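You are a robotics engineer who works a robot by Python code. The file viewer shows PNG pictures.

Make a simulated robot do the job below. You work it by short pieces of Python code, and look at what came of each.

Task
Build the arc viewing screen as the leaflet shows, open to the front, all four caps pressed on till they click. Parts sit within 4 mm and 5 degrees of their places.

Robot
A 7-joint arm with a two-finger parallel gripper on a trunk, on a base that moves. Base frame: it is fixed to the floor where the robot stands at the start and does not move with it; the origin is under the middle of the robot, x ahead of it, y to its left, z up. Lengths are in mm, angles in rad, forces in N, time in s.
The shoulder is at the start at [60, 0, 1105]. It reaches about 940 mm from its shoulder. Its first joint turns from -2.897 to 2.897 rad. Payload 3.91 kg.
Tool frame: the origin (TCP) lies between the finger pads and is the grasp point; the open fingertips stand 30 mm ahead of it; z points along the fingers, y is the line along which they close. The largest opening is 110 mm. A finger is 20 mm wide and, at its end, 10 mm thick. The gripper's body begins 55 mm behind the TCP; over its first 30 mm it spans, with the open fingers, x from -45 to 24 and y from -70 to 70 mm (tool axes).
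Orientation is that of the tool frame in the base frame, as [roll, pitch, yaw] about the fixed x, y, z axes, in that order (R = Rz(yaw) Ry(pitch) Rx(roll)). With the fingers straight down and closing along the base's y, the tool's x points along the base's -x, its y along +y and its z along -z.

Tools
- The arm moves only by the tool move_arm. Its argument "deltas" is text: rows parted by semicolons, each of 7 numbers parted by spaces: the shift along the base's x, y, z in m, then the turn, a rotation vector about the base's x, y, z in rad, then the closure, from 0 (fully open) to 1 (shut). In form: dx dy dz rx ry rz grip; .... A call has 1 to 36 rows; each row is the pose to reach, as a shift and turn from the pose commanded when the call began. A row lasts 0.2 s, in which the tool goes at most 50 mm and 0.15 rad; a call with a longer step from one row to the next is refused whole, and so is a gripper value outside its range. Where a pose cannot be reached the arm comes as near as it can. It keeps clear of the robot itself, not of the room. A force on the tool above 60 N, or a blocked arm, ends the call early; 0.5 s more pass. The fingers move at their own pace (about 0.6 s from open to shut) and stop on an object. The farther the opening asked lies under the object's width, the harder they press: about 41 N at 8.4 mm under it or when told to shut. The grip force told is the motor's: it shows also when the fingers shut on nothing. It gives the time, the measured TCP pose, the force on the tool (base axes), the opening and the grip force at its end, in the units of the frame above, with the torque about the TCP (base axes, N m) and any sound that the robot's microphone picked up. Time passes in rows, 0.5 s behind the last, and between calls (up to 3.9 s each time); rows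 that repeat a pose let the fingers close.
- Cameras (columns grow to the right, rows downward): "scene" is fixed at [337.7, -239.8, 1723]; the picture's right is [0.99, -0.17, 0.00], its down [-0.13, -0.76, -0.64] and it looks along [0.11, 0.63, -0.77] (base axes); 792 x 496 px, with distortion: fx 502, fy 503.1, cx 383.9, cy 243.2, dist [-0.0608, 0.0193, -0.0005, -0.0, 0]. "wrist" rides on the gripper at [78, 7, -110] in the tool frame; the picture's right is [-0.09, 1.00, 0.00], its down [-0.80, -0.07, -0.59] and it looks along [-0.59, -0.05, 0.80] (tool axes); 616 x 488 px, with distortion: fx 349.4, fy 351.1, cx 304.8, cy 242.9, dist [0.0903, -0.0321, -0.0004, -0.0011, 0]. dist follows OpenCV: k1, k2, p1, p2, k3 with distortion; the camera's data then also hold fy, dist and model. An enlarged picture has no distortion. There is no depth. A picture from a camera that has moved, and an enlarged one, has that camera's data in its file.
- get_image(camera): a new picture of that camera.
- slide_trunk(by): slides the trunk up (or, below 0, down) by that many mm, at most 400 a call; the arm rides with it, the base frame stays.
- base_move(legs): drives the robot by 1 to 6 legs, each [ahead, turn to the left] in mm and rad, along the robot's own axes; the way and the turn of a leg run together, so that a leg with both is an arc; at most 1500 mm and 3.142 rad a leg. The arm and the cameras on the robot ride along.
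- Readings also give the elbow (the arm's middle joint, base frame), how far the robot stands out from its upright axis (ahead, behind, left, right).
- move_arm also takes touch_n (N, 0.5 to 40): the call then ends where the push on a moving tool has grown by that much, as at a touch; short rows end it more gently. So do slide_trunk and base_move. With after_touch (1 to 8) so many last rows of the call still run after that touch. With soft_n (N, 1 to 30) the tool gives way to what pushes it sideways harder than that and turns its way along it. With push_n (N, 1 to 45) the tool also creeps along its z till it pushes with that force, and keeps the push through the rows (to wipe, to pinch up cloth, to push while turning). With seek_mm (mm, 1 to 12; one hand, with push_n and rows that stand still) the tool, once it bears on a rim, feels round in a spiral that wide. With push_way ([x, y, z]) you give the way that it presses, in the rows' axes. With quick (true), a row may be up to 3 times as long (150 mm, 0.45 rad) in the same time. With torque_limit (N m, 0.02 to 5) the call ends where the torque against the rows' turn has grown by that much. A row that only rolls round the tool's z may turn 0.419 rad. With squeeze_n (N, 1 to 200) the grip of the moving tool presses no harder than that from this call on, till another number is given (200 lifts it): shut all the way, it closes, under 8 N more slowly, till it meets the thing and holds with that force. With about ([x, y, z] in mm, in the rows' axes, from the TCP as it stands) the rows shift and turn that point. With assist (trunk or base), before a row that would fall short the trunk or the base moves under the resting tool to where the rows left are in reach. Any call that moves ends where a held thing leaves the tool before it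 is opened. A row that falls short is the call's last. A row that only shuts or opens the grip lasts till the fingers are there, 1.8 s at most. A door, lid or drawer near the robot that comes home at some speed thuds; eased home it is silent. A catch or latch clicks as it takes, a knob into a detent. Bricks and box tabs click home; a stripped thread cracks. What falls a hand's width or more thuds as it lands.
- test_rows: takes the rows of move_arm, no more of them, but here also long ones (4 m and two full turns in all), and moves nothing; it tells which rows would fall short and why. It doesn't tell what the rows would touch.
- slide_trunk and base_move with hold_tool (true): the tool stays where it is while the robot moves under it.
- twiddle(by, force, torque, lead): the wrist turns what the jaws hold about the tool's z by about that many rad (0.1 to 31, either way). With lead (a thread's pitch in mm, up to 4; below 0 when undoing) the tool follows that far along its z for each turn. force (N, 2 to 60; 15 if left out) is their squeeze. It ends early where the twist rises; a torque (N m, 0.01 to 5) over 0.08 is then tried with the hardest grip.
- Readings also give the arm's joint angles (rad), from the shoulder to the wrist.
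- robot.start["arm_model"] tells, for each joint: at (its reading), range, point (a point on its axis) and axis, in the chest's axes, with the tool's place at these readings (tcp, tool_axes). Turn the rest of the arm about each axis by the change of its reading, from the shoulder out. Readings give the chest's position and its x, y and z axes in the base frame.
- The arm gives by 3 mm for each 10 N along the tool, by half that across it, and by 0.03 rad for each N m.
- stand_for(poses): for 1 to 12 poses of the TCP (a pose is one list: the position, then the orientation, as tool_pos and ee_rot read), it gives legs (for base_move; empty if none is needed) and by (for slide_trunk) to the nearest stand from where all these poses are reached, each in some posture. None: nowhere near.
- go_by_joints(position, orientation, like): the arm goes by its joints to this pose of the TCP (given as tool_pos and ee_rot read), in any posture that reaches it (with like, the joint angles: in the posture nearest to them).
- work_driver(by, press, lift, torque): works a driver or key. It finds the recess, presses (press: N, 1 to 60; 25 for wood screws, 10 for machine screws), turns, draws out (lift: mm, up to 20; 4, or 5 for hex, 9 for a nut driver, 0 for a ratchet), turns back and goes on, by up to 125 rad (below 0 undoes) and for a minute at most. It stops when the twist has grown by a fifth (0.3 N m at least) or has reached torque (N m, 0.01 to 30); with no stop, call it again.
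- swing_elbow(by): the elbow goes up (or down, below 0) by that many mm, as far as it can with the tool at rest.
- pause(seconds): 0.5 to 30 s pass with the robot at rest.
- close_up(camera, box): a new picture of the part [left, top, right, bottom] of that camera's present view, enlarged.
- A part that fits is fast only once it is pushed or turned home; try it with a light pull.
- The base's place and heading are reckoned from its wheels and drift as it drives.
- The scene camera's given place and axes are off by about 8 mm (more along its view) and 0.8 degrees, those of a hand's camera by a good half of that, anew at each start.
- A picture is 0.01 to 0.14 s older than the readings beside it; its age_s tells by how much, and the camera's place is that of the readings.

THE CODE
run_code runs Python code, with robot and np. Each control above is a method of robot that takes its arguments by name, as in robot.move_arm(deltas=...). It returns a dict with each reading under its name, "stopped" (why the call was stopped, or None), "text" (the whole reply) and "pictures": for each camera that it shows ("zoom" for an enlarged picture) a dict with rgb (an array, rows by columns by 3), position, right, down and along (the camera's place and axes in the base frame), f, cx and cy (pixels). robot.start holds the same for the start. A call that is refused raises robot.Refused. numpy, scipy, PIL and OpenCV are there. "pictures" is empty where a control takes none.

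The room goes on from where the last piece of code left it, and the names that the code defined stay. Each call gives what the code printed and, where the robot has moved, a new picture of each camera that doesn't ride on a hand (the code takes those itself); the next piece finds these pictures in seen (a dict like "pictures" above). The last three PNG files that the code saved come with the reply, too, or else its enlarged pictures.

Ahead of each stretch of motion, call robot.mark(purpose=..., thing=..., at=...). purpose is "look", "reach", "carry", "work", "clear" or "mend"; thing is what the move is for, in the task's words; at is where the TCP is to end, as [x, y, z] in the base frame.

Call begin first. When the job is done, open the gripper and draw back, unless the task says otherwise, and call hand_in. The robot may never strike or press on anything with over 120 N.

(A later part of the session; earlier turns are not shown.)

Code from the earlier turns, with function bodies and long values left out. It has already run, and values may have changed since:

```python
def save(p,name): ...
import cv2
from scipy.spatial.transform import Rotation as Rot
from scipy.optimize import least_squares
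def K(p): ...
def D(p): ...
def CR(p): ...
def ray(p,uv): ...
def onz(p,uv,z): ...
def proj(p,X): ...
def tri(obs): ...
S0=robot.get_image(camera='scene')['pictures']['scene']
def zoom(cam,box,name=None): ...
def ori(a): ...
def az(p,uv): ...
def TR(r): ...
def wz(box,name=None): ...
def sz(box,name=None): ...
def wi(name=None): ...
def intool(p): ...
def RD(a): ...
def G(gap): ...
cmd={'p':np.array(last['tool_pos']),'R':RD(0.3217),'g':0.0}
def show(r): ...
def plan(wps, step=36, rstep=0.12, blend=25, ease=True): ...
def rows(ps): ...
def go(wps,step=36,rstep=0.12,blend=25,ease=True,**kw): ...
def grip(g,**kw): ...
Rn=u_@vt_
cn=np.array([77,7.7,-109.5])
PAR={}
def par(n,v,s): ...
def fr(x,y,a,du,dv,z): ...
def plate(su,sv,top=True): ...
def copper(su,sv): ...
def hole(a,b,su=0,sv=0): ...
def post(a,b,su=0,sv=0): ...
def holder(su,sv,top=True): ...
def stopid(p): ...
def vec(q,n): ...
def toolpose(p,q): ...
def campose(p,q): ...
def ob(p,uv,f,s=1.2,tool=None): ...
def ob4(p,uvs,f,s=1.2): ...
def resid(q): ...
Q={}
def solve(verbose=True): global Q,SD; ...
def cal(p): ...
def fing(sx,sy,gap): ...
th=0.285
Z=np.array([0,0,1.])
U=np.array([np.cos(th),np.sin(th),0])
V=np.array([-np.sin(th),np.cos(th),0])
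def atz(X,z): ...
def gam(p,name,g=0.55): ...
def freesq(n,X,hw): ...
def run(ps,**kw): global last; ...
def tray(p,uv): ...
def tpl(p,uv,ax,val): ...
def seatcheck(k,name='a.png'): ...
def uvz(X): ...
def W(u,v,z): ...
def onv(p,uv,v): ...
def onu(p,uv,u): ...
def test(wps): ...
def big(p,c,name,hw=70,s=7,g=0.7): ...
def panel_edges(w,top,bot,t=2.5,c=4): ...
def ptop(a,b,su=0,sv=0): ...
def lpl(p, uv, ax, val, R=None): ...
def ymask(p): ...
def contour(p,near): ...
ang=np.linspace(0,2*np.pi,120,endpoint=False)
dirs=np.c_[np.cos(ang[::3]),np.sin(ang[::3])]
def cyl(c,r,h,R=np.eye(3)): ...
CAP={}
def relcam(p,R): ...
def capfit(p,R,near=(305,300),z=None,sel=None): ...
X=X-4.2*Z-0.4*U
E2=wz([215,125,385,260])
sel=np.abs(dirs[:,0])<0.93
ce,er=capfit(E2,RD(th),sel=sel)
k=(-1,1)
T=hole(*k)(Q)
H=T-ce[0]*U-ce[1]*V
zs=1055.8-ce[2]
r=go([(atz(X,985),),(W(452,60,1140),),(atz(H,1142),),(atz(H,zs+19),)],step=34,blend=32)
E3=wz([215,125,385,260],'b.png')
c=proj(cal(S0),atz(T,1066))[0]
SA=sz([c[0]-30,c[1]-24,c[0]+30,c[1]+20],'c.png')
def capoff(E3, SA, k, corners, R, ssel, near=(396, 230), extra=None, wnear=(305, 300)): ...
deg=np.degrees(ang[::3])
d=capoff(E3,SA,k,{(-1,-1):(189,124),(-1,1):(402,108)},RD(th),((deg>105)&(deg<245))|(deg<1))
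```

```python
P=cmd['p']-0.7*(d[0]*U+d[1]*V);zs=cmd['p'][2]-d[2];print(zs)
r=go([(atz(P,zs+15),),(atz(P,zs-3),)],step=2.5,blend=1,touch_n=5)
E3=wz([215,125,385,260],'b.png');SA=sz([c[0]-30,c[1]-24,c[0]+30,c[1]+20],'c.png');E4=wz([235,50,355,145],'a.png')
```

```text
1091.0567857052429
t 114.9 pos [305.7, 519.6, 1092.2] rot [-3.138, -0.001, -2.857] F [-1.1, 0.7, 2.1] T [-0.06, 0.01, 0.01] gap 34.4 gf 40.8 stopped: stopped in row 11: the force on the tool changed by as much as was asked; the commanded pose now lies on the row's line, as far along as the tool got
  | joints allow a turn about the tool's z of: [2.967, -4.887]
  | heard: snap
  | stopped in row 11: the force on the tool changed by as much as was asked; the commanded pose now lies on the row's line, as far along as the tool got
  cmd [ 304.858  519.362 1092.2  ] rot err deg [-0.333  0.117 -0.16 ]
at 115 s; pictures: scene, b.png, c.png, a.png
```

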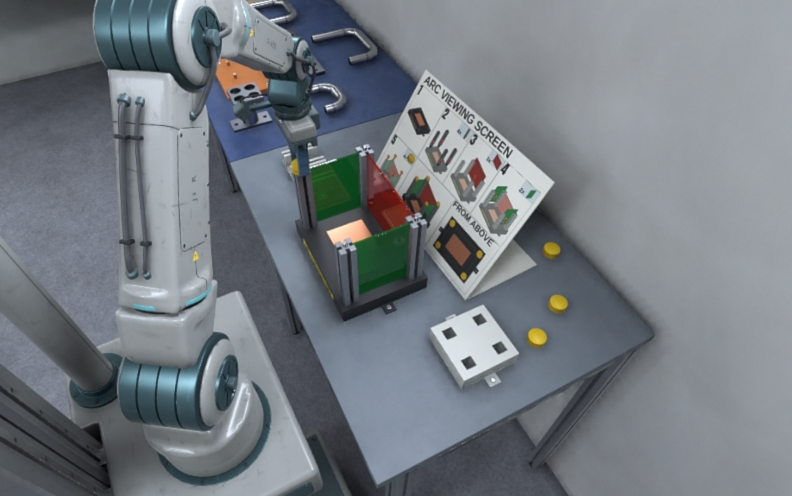

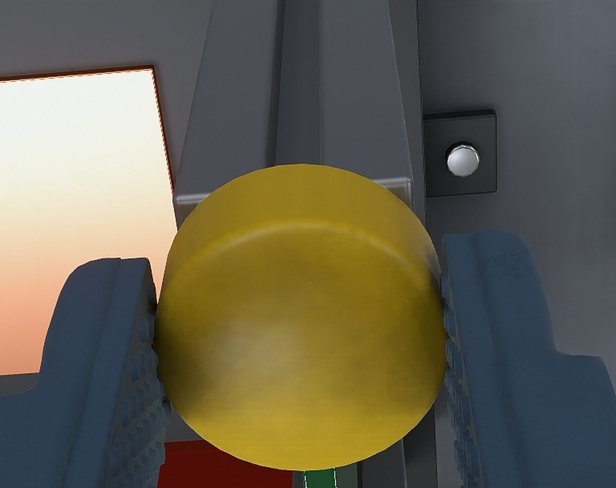

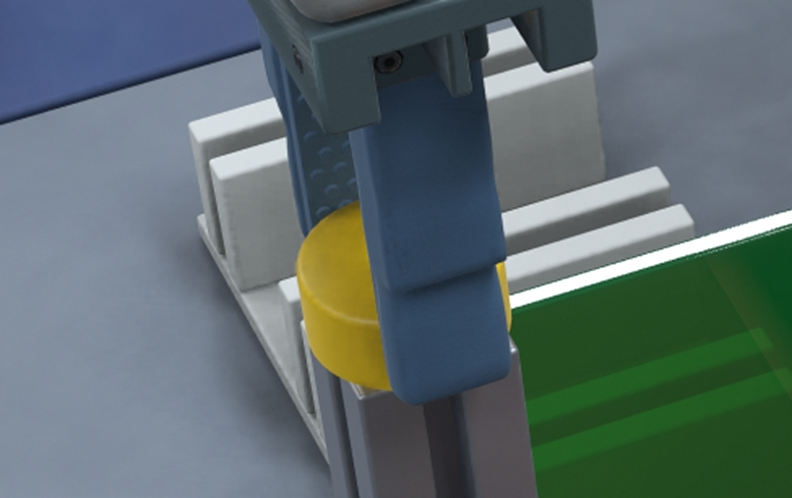

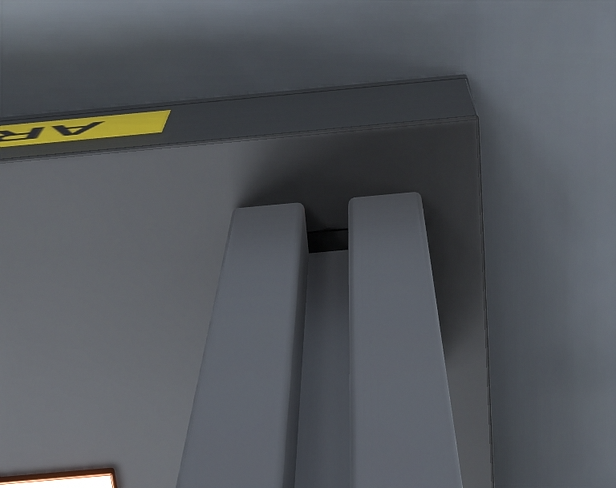

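```python
d=capoff(E3,SA,k,{(-1,-1):(174,197),(-1,1):(411,179)},RD(th),((deg>105)&(deg<245)),near=(400,300))
robot.mark(purpose='work',thing='cap',at=list(atz(P,zs)))
r=run([(atz(P,zs-2.5),cmd['R'],1.0),(atz(P,zs-5),cmd['R'],1.0)])
r=run([(atz(P,zs-1),cmd['R'],1.0),(atz(P,zs+3.5),cmd['R'],1.0)])
E3=wz([215,125,385,260],'b.png');seatcheck(k,'c.png');E4=wz([235,50,355,145],'a.png')
```

```text
tcp [ 438.95   412.398 1091.543] cap rel [  0.014  -0.032 -36.555  18.142  16.024] offset [-0.066 -0.166 -0.5  ] rms 1.0834084150110492
t 115.5 pos [305.3, 519.3, 1092.1] rot [-3.14, 0.001, -2.857] F [-1.4, -1.2, 14.9] T [-0.11, 0.03, -0.02] gap 34.4 gf 40.5 stopped: None
  | joints allow a turn about the tool's z of: [2.967, -4.887]
  cmd [ 304.858  519.362 1086.057] rot err deg [-0.191  0.039 -0.16 ]
t 116.3 pos [304.7, 519.7, 1091.6] rot [-3.138, 0.002, -2.857] F [-0.3, -0.3, -2.3] T [-0.03, -0.1, 0.0] gap 34.4 gf 40.8 stopped: None
  | joints allow a turn about the tool's z of: [2.967, -4.887]
  cmd [ 304.858  519.362 1094.557] rot err deg [-0.285 -0.048 -0.161]
at 116 s; pictures: scene, b.png, c.png, a.png
```

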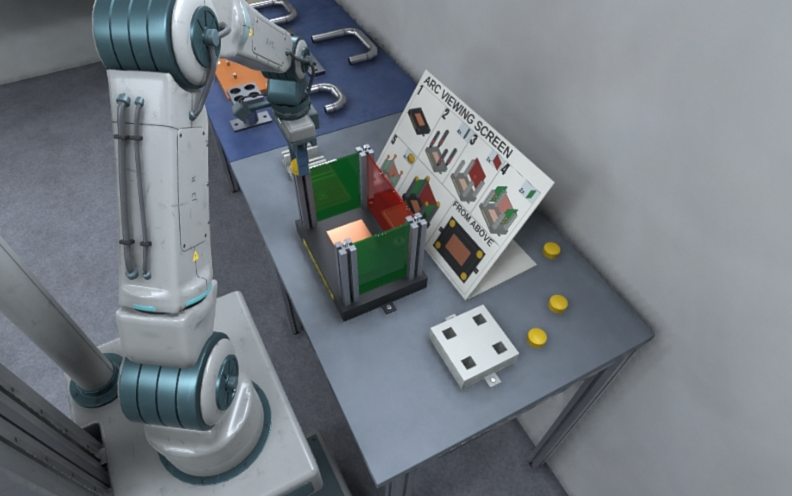

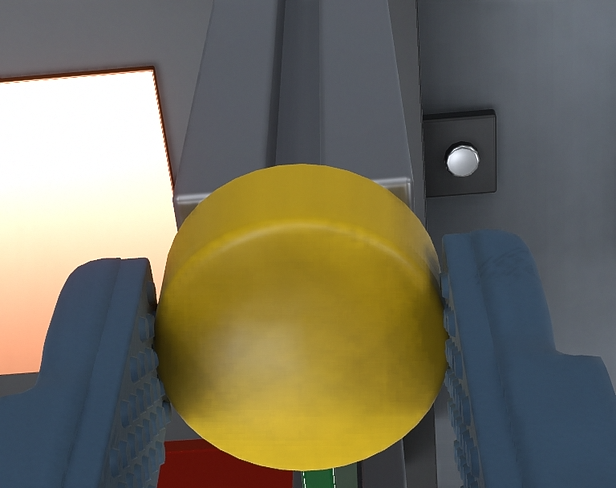

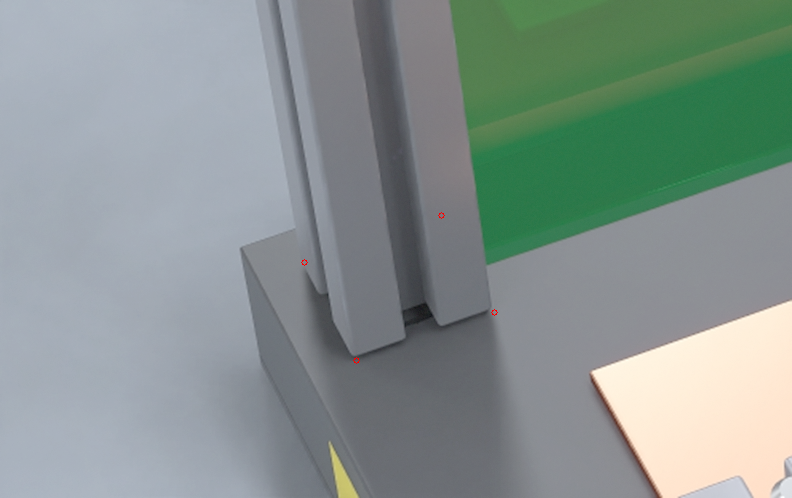

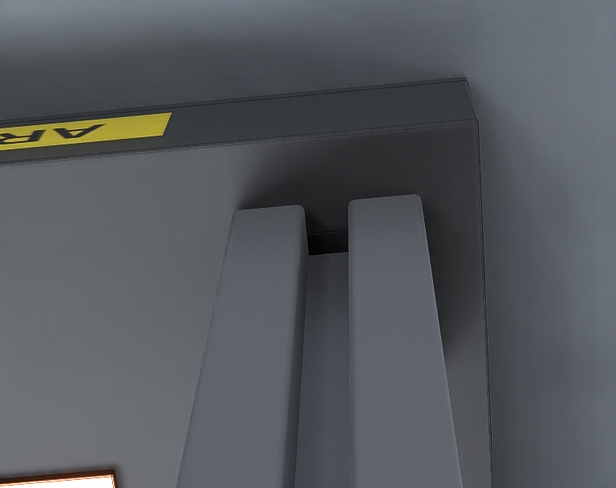

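```python
robot.mark(purpose='clear',thing='cap',at=list(atz(P,1135)))
r=run([(atz(P,zs-0.5),cmd['R'],1.0),(atz(P,zs-0.5),cmd['R'],G(56))])
X=atz(CAP['B'],892.5)
robot.mark(purpose='reach',thing='cap',at=list(X))
r=go([(atz(P,1140),),(W(625,130,1135),),(atz(X,985),),(X,)],step=36,blend=32)
W15=wi('a.png');E2=wz([215,125,385,260],'b.png');print(capfit(E2,RD(th)))
SA=sz([275,130,435,320],'c.png')
```

```text
t 116.9 pos [303.3, 519.9, 1089.5] rot [-3.138, 0.002, -2.857] F [-0.8, 0.0, -0.1] T [0.03, -0.01, -0.06] gap 56.1 gf 0.0 stopped: None
  | joints allow a turn about the tool's z of: [2.967, -4.887]
  cmd [ 304.858  519.362 1090.557] rot err deg [-0.285 -0.048 -0.161]
t 121.6 pos [712.9, 173.0, 890.6] rot [-3.138, 0.0, -2.856] F [-0.4, -1.0, 2.9] T [0.1, 0.09, 0.06] gap 56.1 gf 0.1 stopped: None
  | joints allow a turn about the tool's z of: [3.84, -3.665]
  cmd [714.801 172.45  892.5  ] rot err deg [-0.317  0.062 -0.103]
(array([  1.386,  -0.454, -31.962]), np.float64(2.5837998877764616))
at 122 s; pictures: scene, a.png, b.png, c.png
```

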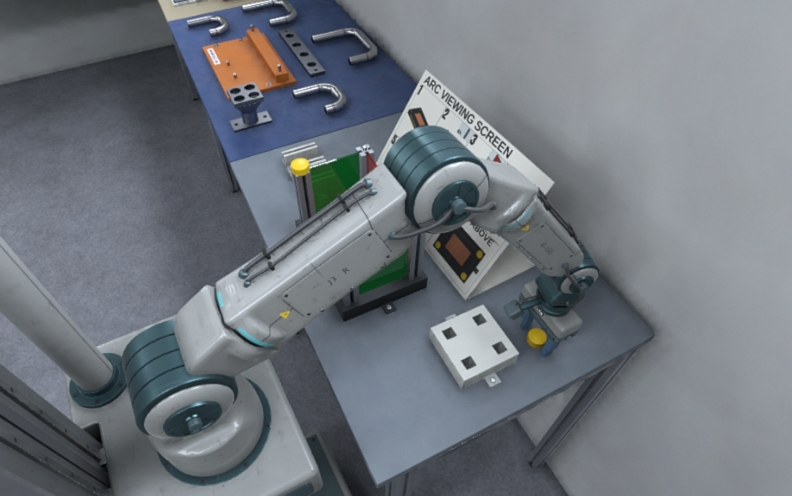

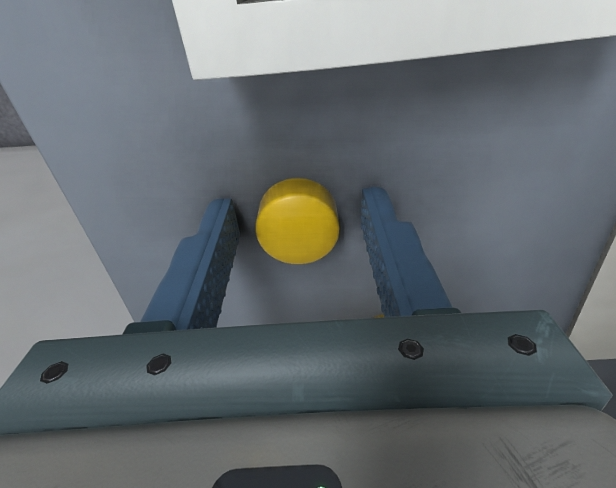

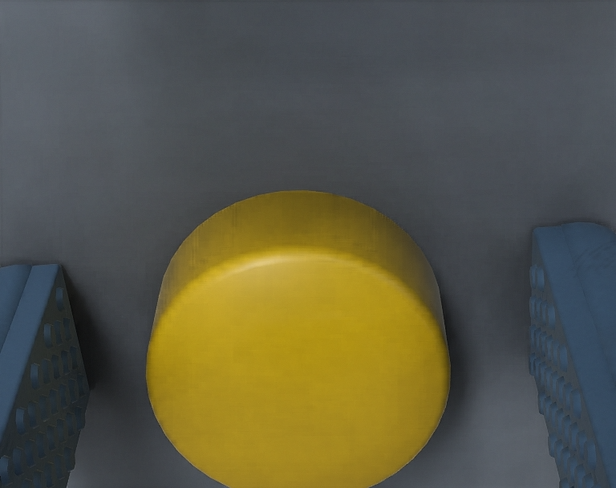

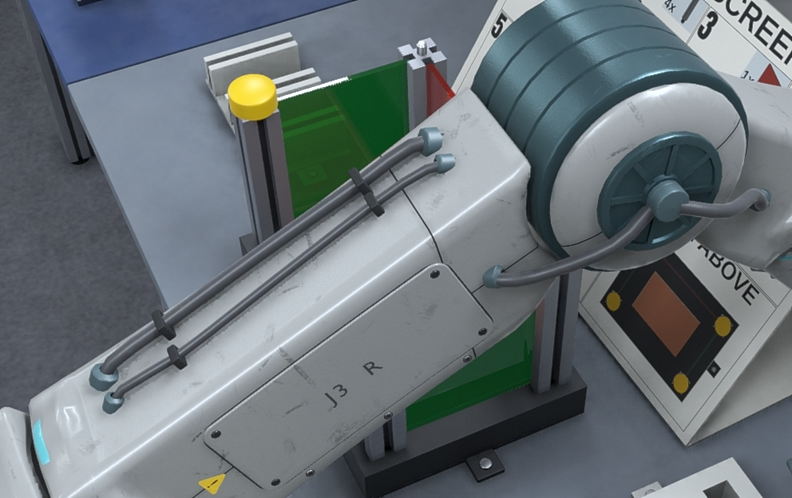

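```python
CB=[210,135,390,277]
E2=wz(CB);e,_=capfit(E2,RD(th));print(e,_)
X=X+3.5*Z+0.7*(e[0]*U+e[1]*V)
r=run([(X,cmd['R'],G(52)),(X,cmd['R'],G(46)),(X,cmd['R'],1.0)])
assert 33<r['finger_gap']<37
E2=wz(CB);ce,er=capfit(E2,RD(th),sel=sel);print(ce,er);assert er<2
k=(1,1);T=hole(*k)(Q);H=T-ce[0]*U-ce[1]*V;zs=1055.5-ce[2]
robot.mark(purpose='carry',thing='cap',at=list(atz(H,zs)))
r=go([(atz(X,985),),(W(630,100,1140),),(atz(H,1142),),(atz(H,zs+19),)],step=34,blend=32)
W16=wi('a.png');E3=wz(CB,'b.png');c=proj(cal(S0),atz(T,1066))[0];SA=sz([c[0]-30,c[1]-24,c[0]+30,c[1]+20],'c.png')
```

```text
[  1.329  -0.446 -31.765] 1.0893276401166454
t 123.0 pos [715.3, 173.8, 892.7] rot [-3.14, 0.0, -2.856] F [0.2, -0.8, 0.1] T [-0.02, 0.03, 0.02] gap 35.0 gf 40.7 stopped: None
  | mean force: [-0.07, 0.08, 0.16]
  | joints allow a turn about the tool's z of: [3.84, -3.491]
  cmd [715.782 172.412 896.   ] rot err deg [-0.207  0.094 -0.103]
[ -0.349  -0.042 -34.791] 1.0657127772789283
t 127.6 pos [440.3, 561.0, 1108.7] rot [-3.14, 0.0, -2.856] F [0.7, -0.7, -0.4] T [0.01, 0.01, 0.0] gap 35.0 gf 41.7 stopped: None
  | joints allow a turn about the tool's z of: [2.793, -4.363]
  cmd [ 439.888  559.115 1109.291] rot err deg [-0.207  0.094 -0.103]
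at 128 s; pictures: scene, a.png, b.png, c.png
```

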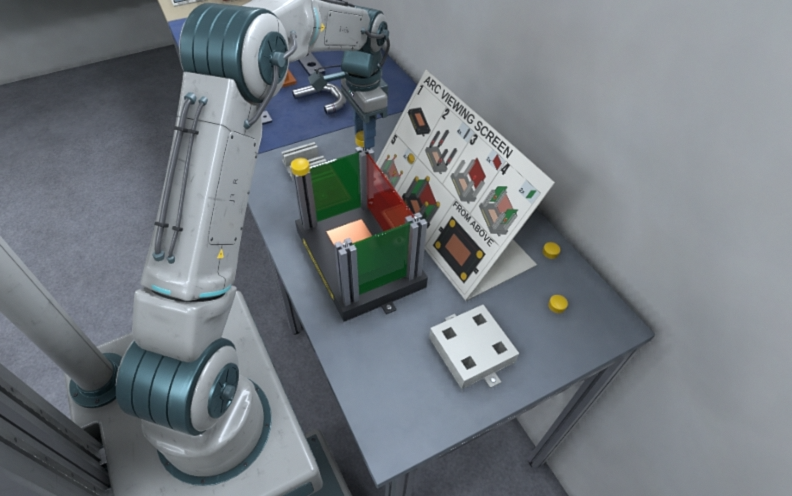

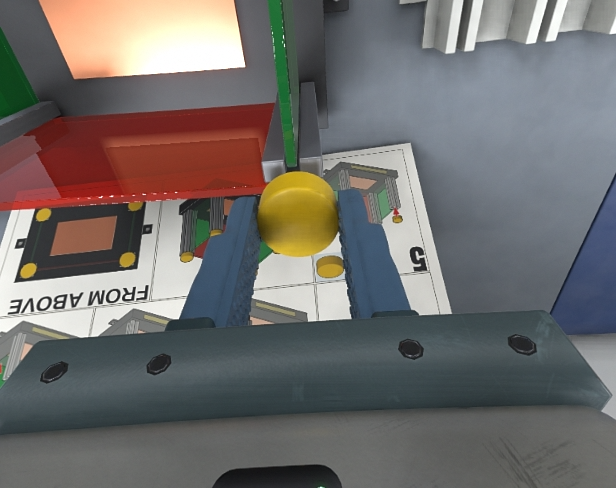

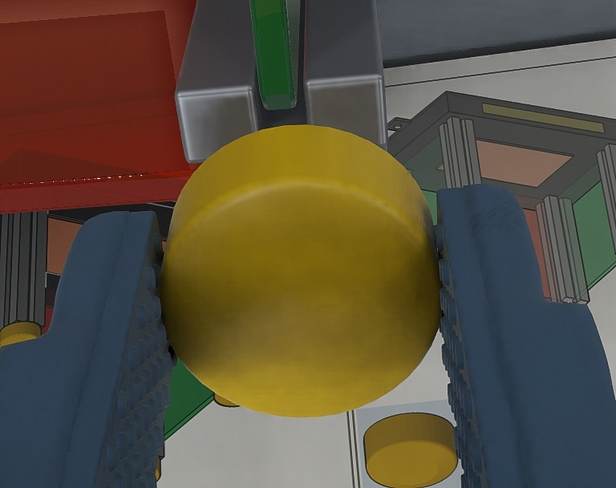

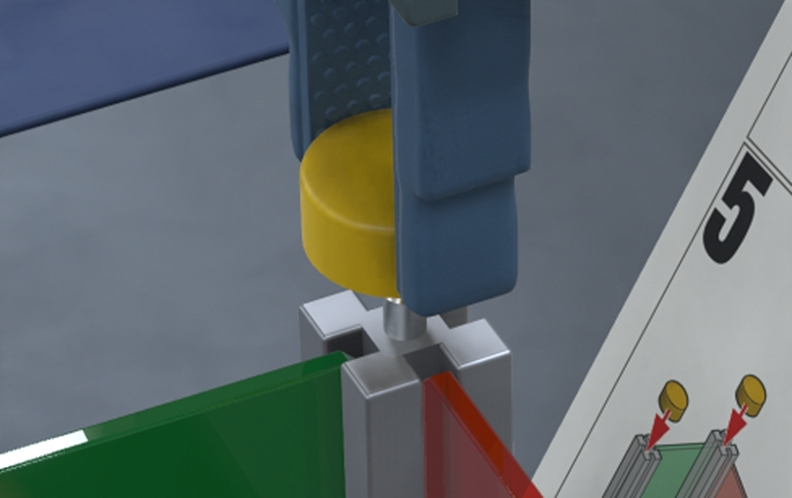

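```python
def trim(p,ce,R,grow=4):
    h=cv2.convexHull(proj(relcam(p,R),cyl(ce,18,16)).astype(np.int32));m=np.zeros(p['rgb'].shape[:2],np.uint8);cv2.fillConvexPoly(m,h,1);m=cv2.dilate(m,cv2.getStructuringElement(cv2.MORPH_ELLIPSE,(2*grow+1,)*2))
    q=dict(p);q['rgb']=p['rgb']*m[...,None];return q
d=capoff(trim(E3,ce,RD(th),3),SA,k,{(-1,-1):(175,92),(-1,1):(384,76)},RD(th),((deg>105)&(deg<250)),near=(400,210))
```

```text
tcp [ 580.366  414.727 1108.415] cap rel [ -0.728   0.032 -34.202  17.92   16.073] offset [ 0.644  1.918 18.725] rms 0.46856960315062113
at 128 s; pictures: none, as the robot has not moved
```

```python
P=cmd['p']-0.7*(d[0]*U+d[1]*V);zs=cmd['p'][2]-d[2];print(zs)
r=go([(atz(P,zs+15),),(atz(P,zs-3),)],step=2.5,blend=1,touch_n=5)
E3=wz(CB,'b.png');SA=sz([c[0]-30,c[1]-24,c[0]+30,c[1]+20],'c.png')
```

```text
1090.5661008294967
t 130.5 pos [439.1, 557.2, 1089.5] rot [3.138, 0.004, -2.856] F [0.2, 0.4, 0.9] T [0.07, 0.0, 0.03] gap 35.0 gf 40.7 stopped: stopped in row 10: the force on the tool changed by as much as was asked; the commanded pose now lies on the row's line, as far along as the tool got
  | joints allow a turn about the tool's z of: [2.793, -4.363]
  | heard: snap
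  | stopped in row 10: the force on the tool changed by as much as was asked; the commanded pose now lies on the row's line, as far along as the tool got
  cmd [ 439.833  557.7   1089.5  ] rot err deg [ 0.142 -0.042 -0.102]
at 130 s; pictures: scene, b.png, c.png
```

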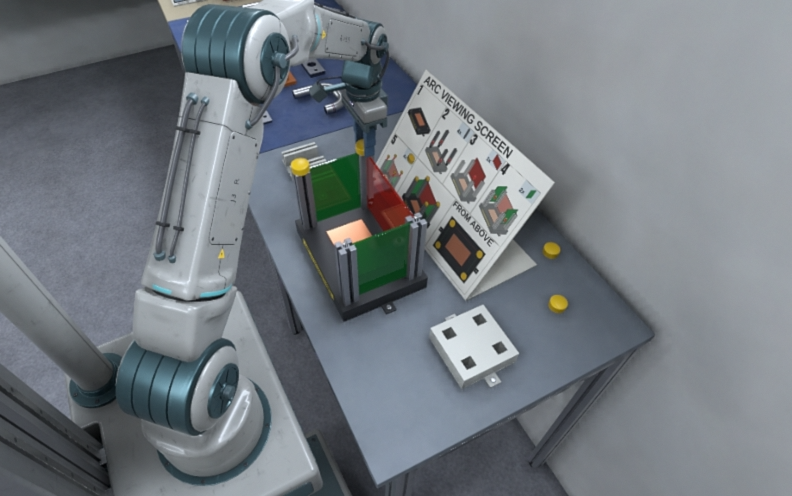

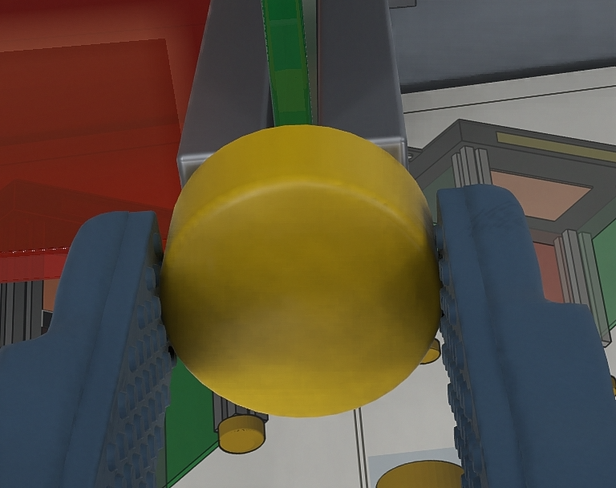

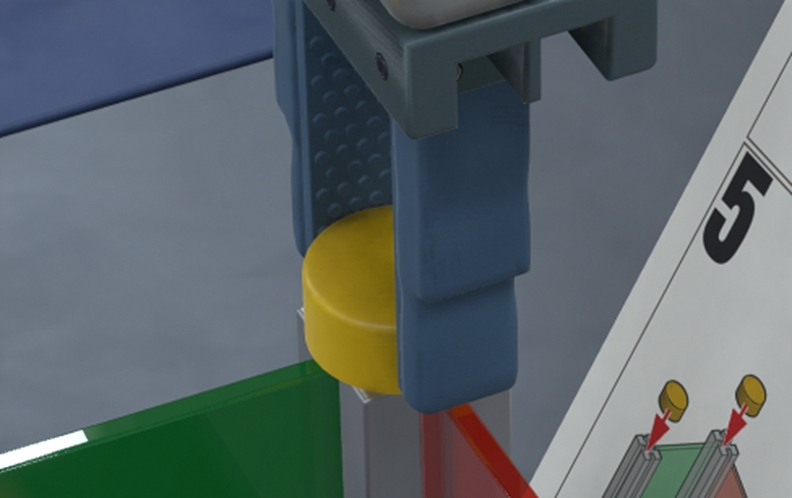

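```python
zs=1089.8
robot.mark(purpose='work',thing='cap',at=list(atz(P,zs)))
r=run([(atz(P,zs-2.5),cmd['R'],1.0),(atz(P,zs-5),cmd['R'],1.0)])
r=run([(atz(P,zs-1),cmd['R'],1.0),(atz(P,zs+3.5),cmd['R'],1.0)])
E3=wz(CB,'b.png');seatcheck(k,'c.png')
```

```text
t 131.1 pos [439.1, 557.1, 1089.4] rot [3.137, 0.006, -2.856] F [0.2, 1.2, 8.6] T [0.07, 0.01, -0.02] gap 35.0 gf 41.2 stopped: None
  | joints allow a turn about the tool's z of: [2.793, -4.363]
  cmd [ 439.833  557.7   1084.8  ] rot err deg [ 0.23  -0.135 -0.102]
t 131.9 pos [439.0, 558.8, 1091.4] rot [3.14, 0.002, -2.856] F [0.2, 0.3, -2.7] T [0.03, -0.02, 0.01] gap 35.0 gf 41.3 stopped: None
  | joints allow a turn about the tool's z of: [2.793, -4.363]
  cmd [ 439.833  557.7   1093.3  ] rot err deg [ 0.     0.036 -0.103]
at 132 s; pictures: scene, b.png, c.png
```

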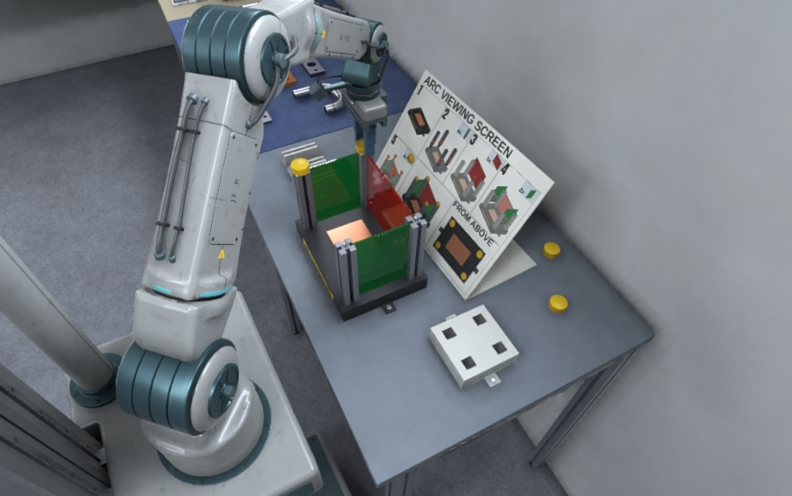

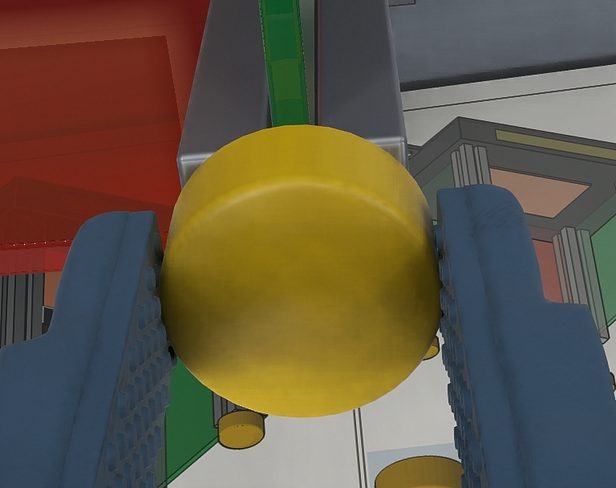

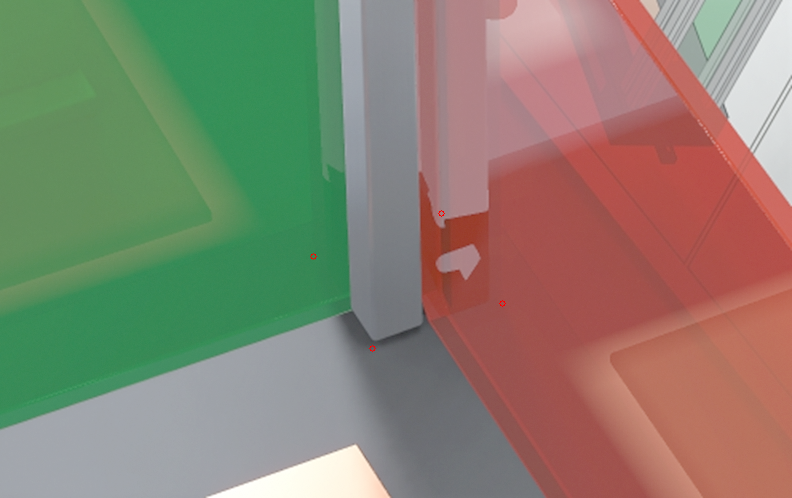

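```python
robot.mark(purpose='clear',thing='cap',at=list(atz(P,1135)))
r=run([(atz(P,zs-2),cmd['R'],1.0),(atz(P,zs-2),cmd['R'],G(56))])
X=atz(CAP['C'],897.5)
robot.mark(purpose='reach',thing='cap',at=list(X))
r=go([(atz(P,1140),),(W(650,40,1132),),(W(815,5,985),),(X,)],step=36,blend=36)
print(r['elbow'],uvz(np.array(r['elbow'])),r['joint angles'])
W15=wi('a.png');E2=wz(CB,'b.png');e,_=capfit(E2,RD(th));print(e,_)
SW=sz([470,130,690,350],'c.png')
```

```text
t 132.5 pos [440.8, 557.9, 1087.0] rot [3.141, 0.002, -2.855] F [-0.9, 0.5, -0.1] T [0.02, -0.01, 0.04] gap 55.7 gf 0.0 stopped: None
  | joints allow a turn about the tool's z of: [2.793, -4.363]
  cmd [ 439.833  557.7   1087.8  ] rot err deg [-0.055  0.02  -0.046]
t 137.5 pos [786.8, 240.4, 896.0] rot [3.139, 0.002, -2.855] F [-0.5, 0.0, -0.4] T [-0.01, 0.0, -0.01] gap 55.7 gf 0.0 stopped: None
  | joints allow a turn about the tool's z of: [3.491, -3.316]
  cmd [787.137 239.689 897.5  ] rot err deg [ 0.055  0.052 -0.045]
[484.9, 171.5, 1266.8] [ 513.558   28.249 1266.8  ] [-0.037, 1.192, -0.147, 0.993, 0.168, 0.965, -0.079]
[  0.373  -1.458 -37.848] 0.7320185828015194
at 137 s; pictures: scene, a.png, b.png, c.png
```

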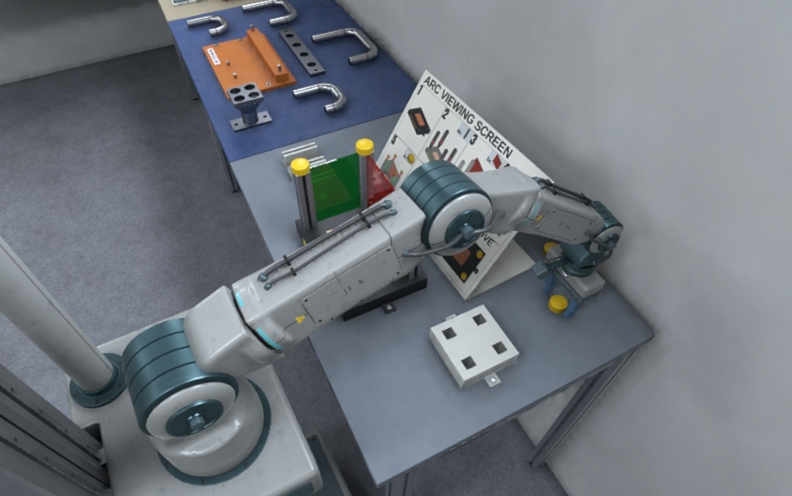

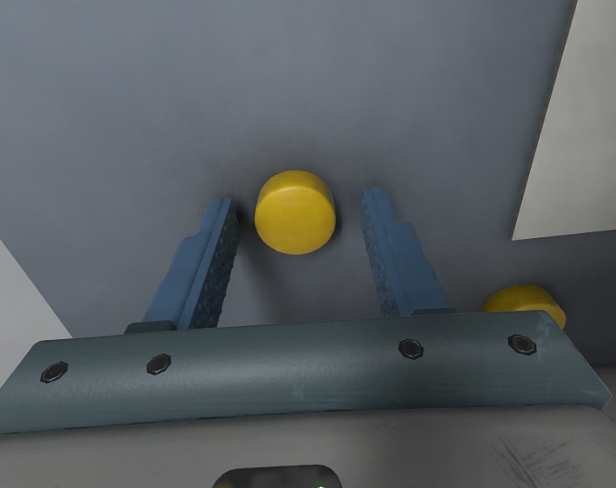

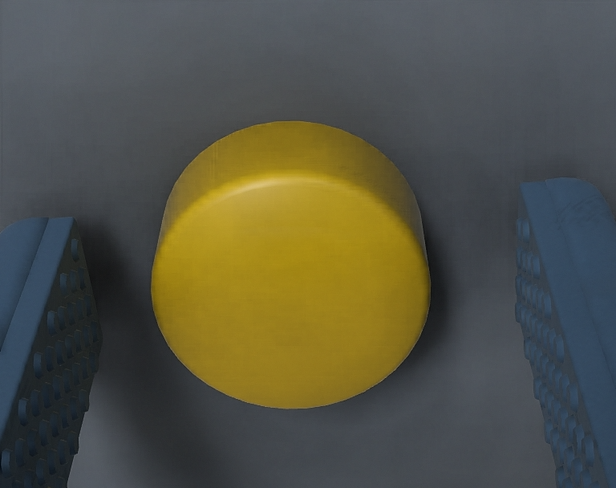

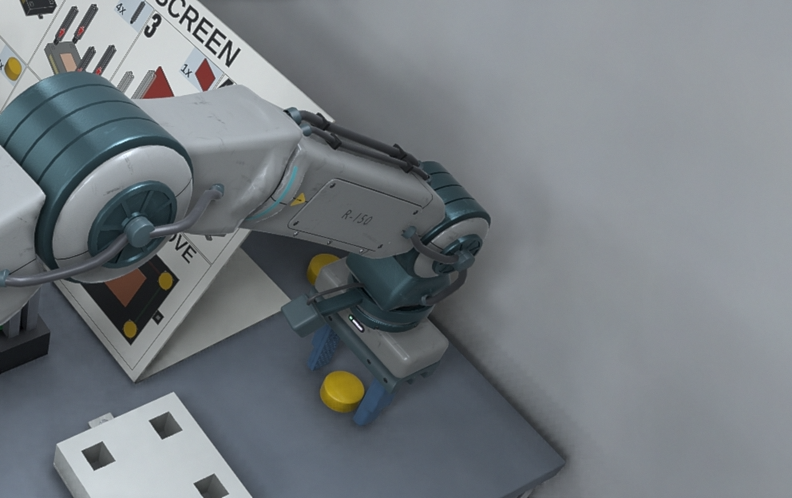

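```python
ED=wz([450,215,616,346]);print(uvz(stopid(ED)[1]))
X=X-2*Z+0.7*(e[0]*U+e[1]*V)
r=run([(X,cmd['R'],G(52)),(X,cmd['R'],G(46)),(X,cmd['R'],1.0)])
assert 33<r['finger_gap']<37
E2=wz(CB);ce,er=capfit(E2,RD(th),sel=sel);print(ce,er);assert er<2
k=(-1,-1);T=hole(*k)(Q);H=T-ce[0]*U-ce[1]*V+1.0*U-0.7*V;zs=1055.5-ce[2]
robot.mark(purpose='carry',thing='cap',at=list(atz(H,zs)))
r=go([(W(815,3,980),),(W(560,75,1142),),(atz(H,1142),),(atz(H,zs+19),)],step=34,blend=32)
W16=wi('a.png');E3=wz(CB,'b.png');c=proj(cal(S0),atz(T,1066))[0];SA=sz([c[0]-30,c[1]-24,c[0]+30,c[1]+20],'c.png')
```

```text
[822.2     9.896 895.727]
t 138.9 pos [788.7, 240.1, 892.5] rot [3.139, 0.002, -2.855] F [-0.3, 0.3, 0.1] T [0.03, 0.0, -0.01] gap 34.9 gf 40.8 stopped: None
  | mean force: [0.02, -0.21, -0.08]
  | joints allow a turn about the tool's z of: [3.491, -3.316]
  cmd [787.674 238.782 895.5  ] rot err deg [ 0.055  0.052 -0.045]
[ -0.687  -0.057 -36.049] 1.683462328500097
t 143.1 pos [368.3, 310.4, 1109.1] rot [3.139, 0.002, -2.855] F [0.6, 0.2, -0.2] T [-0.03, 0.03, 0.0] gap 34.9 gf 40.9 stopped: None
  | joints allow a turn about the tool's z of: [2.443, -3.665]
  cmd [ 369.489  308.084 1110.549] rot err deg [ 0.055  0.052 -0.045]
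at 143 s; pictures: scene, a.png, b.png, c.png
```

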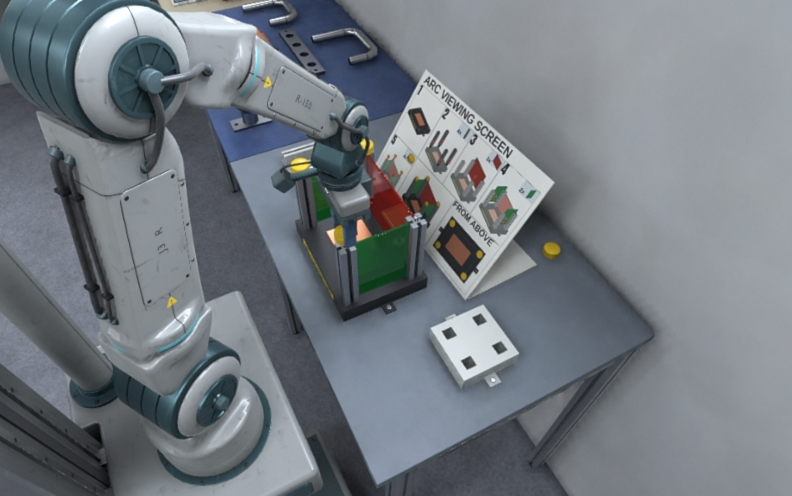

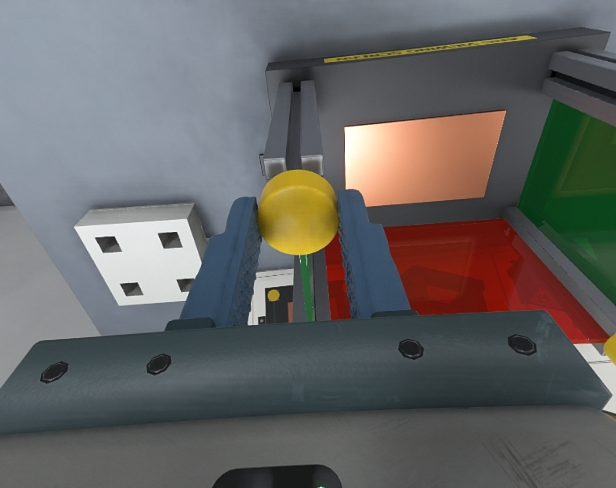

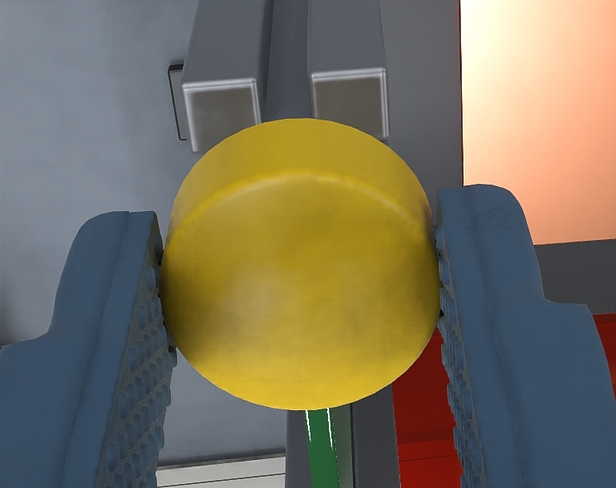

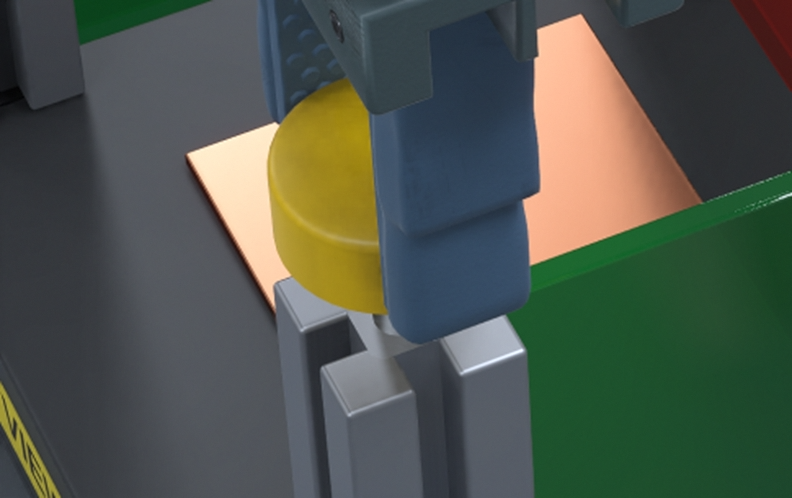

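```python
def nocu(p):
    q=dict(p);a=p['rgb'].astype(int);q['rgb']=(p['rgb']*((a[...,2]<95)&(a[...,0]<225))[...,None]).astype(np.uint8);return q
d=capoff(trim(E3,ce,RD(th),4),nocu(SA),k,{(-1,-1):(182,83),(-1,1):(387,67)},RD(th),((deg>105)&(deg<235)),near=(390,200))
assert np.linalg.norm(d[:2])<3 and 15<d[2]<23
P=cmd['p']-0.7*(d[0]*U+d[1]*V);zs=cmd['p'][2]-d[2];print(zs)
r=go([(atz(P,zs+14),),(atz(P,zs-3),)],step=2.5,blend=1,touch_n=5)
E3=wz(CB,'b.png');SA=sz([c[0]-30,c[1]-24,c[0]+30,c[1]+20],'c.png')
```

```text
tcp [ 441.164  193.608 1110.588] cap rel [ -1.071   0.064 -35.526  17.944  16.161] offset [ 0.575  1.258 19.574] rms 0.36852006153213235
1090.9748679554134
t 145.2 pos [368.1, 308.3, 1098.5] rot [3.141, 0.002, -2.855] F [0.5, 0.3, -0.5] T [0.02, 0.02, 0.0] gap 34.9 gf 40.8 stopped: stopped in row 8: the force on the tool changed by as much as was asked; the commanded pose now lies on the row's line, as far along as the tool got
  | joints allow a turn about the tool's z of: [2.443, -3.665]
  | stopped in row 8: the force on the tool changed by as much as was asked; the commanded pose now lies on the row's line, as far along as the tool got
  cmd [ 369.35   307.125 1098.5  ] rot err deg [-0.055  0.02  -0.046]
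at 145 s; pictures: scene, b.png, c.png
```

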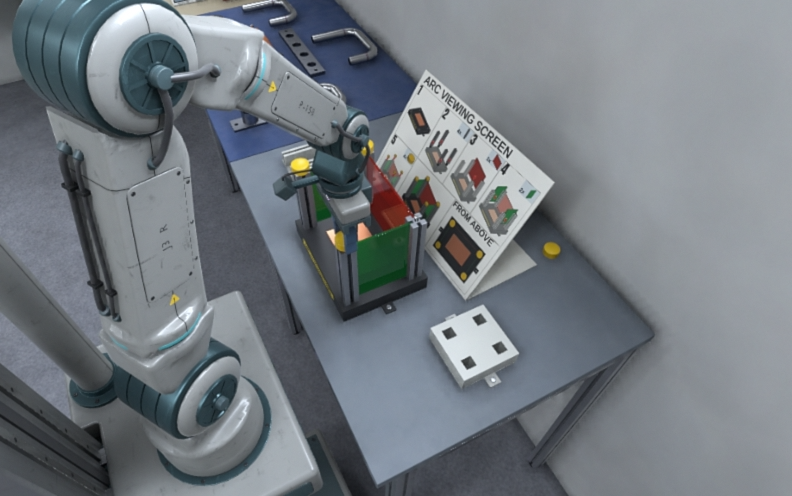

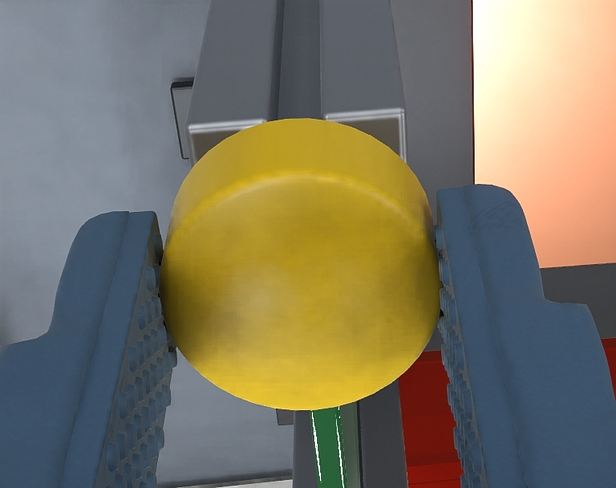

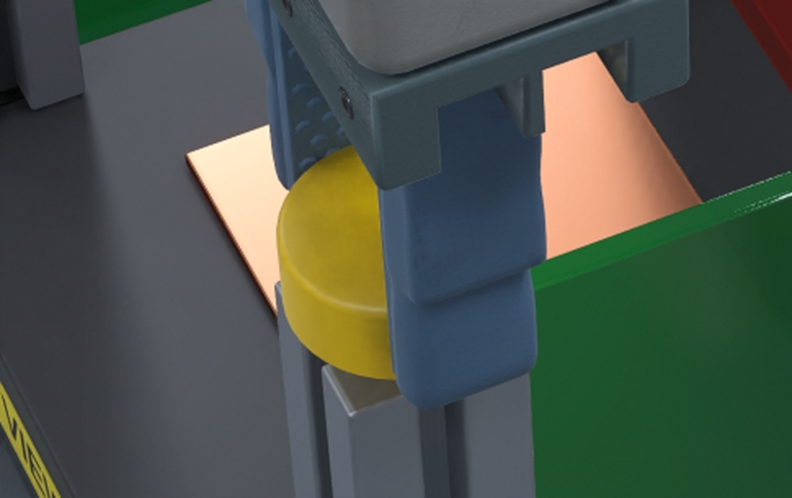

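```python
d=capoff(trim(E3,ce,RD(th),4),nocu(SA),k,{(-1,-1):(187,125),(-1,1):(405,108)},RD(th),((deg>105)&(deg<235)),near=(395,260))
print(uvz(onz(cal(SA),(351,418),1055.5)),uvz(ptop(-1,-1,-1,-1)(Q)))
```

```text
tcp [ 440.409  191.874 1097.914] cap rel [ -0.551   0.026 -36.407  18.045  16.242] offset [ 0.34  -0.515  6.018] rms 0.38558393980889843
[ 424.908  177.419 1055.5  ] [ 424.765  177.596 1055.488]
at 145 s; pictures: none, as the robot has not moved
```

```python
P=cmd['p']-0.5*(d[0]*U+d[1]*V)
robot.mark(purpose='work',thing='cap',at=list(atz(P,zs)))
r=go([(atz(P,zs-5),)],step=2.5,touch_n=20)
E3=wz(CB,'b.png');SA=sz([c[0]-30,c[1]-24,c[0]+30,c[1]+20],'c.png')
```

```text
t 146.8 pos [368.3, 307.6, 1090.5] rot [3.139, 0.002, -2.855] F [-2.4, -0.7, 16.1] T [-0.05, 0.14, -0.01] gap 34.9 gf 41.2 stopped: None
  | joints allow a turn about the tool's z of: [2.618, -3.665]
  | heard: snap
  cmd [ 369.115  307.324 1085.975] rot err deg [ 0.055  0.052 -0.045]
at 147 s; pictures: scene, b.png, c.png
```

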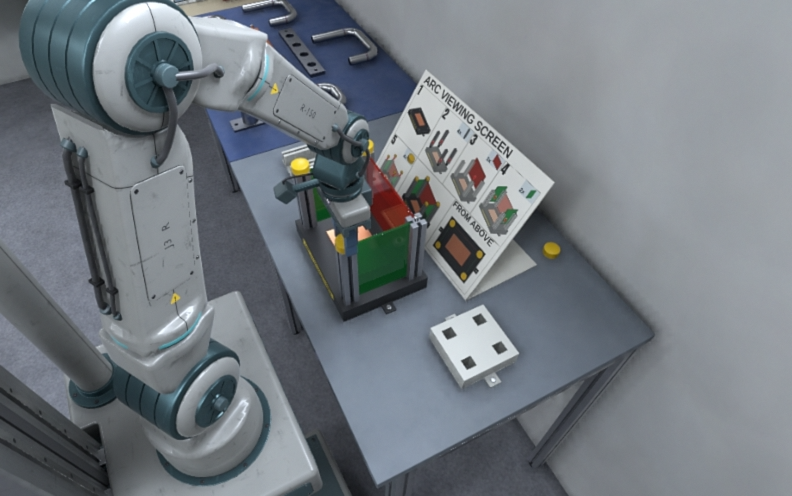

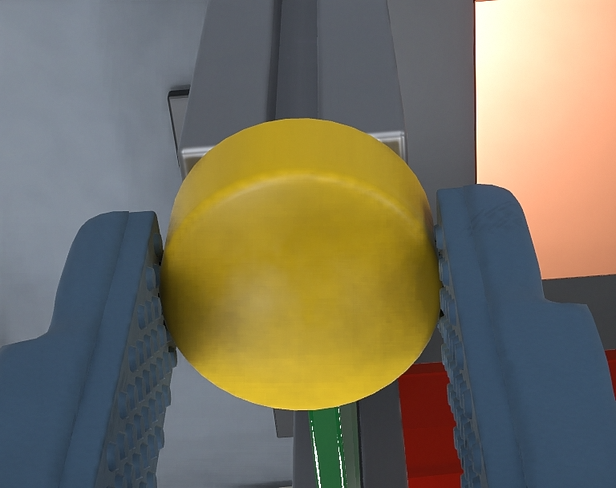

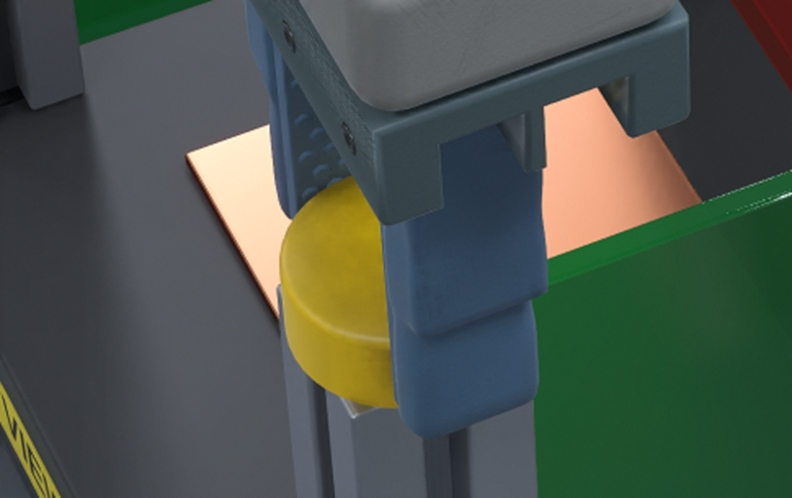

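```python
r=run([(atz(P,zs-1),cmd['R'],1.0),(atz(P,zs+3.8),cmd['R'],1.0)])
E3=wz(CB,'b.png');seatcheck(k,'c.png')
SLf=sz([440,160,680,350],'a.png');ED_=cal(ED) if all(n in Q for n in PAR) else None
```

```text
t 147.6 pos [368.2, 307.9, 1092.8] rot [3.139, 0.0, -2.855] F [-0.5, -0.3, -2.5] T [0.05, 0.04, 0.02] gap 34.9 gf 41.6 stopped: None
  | joints allow a turn about the tool's z of: [2.443, -3.665]
  cmd [ 369.115  307.324 1094.775] rot err deg [ 0.023  0.162 -0.045]
at 148 s; pictures: scene, b.png, c.png, a.png
```

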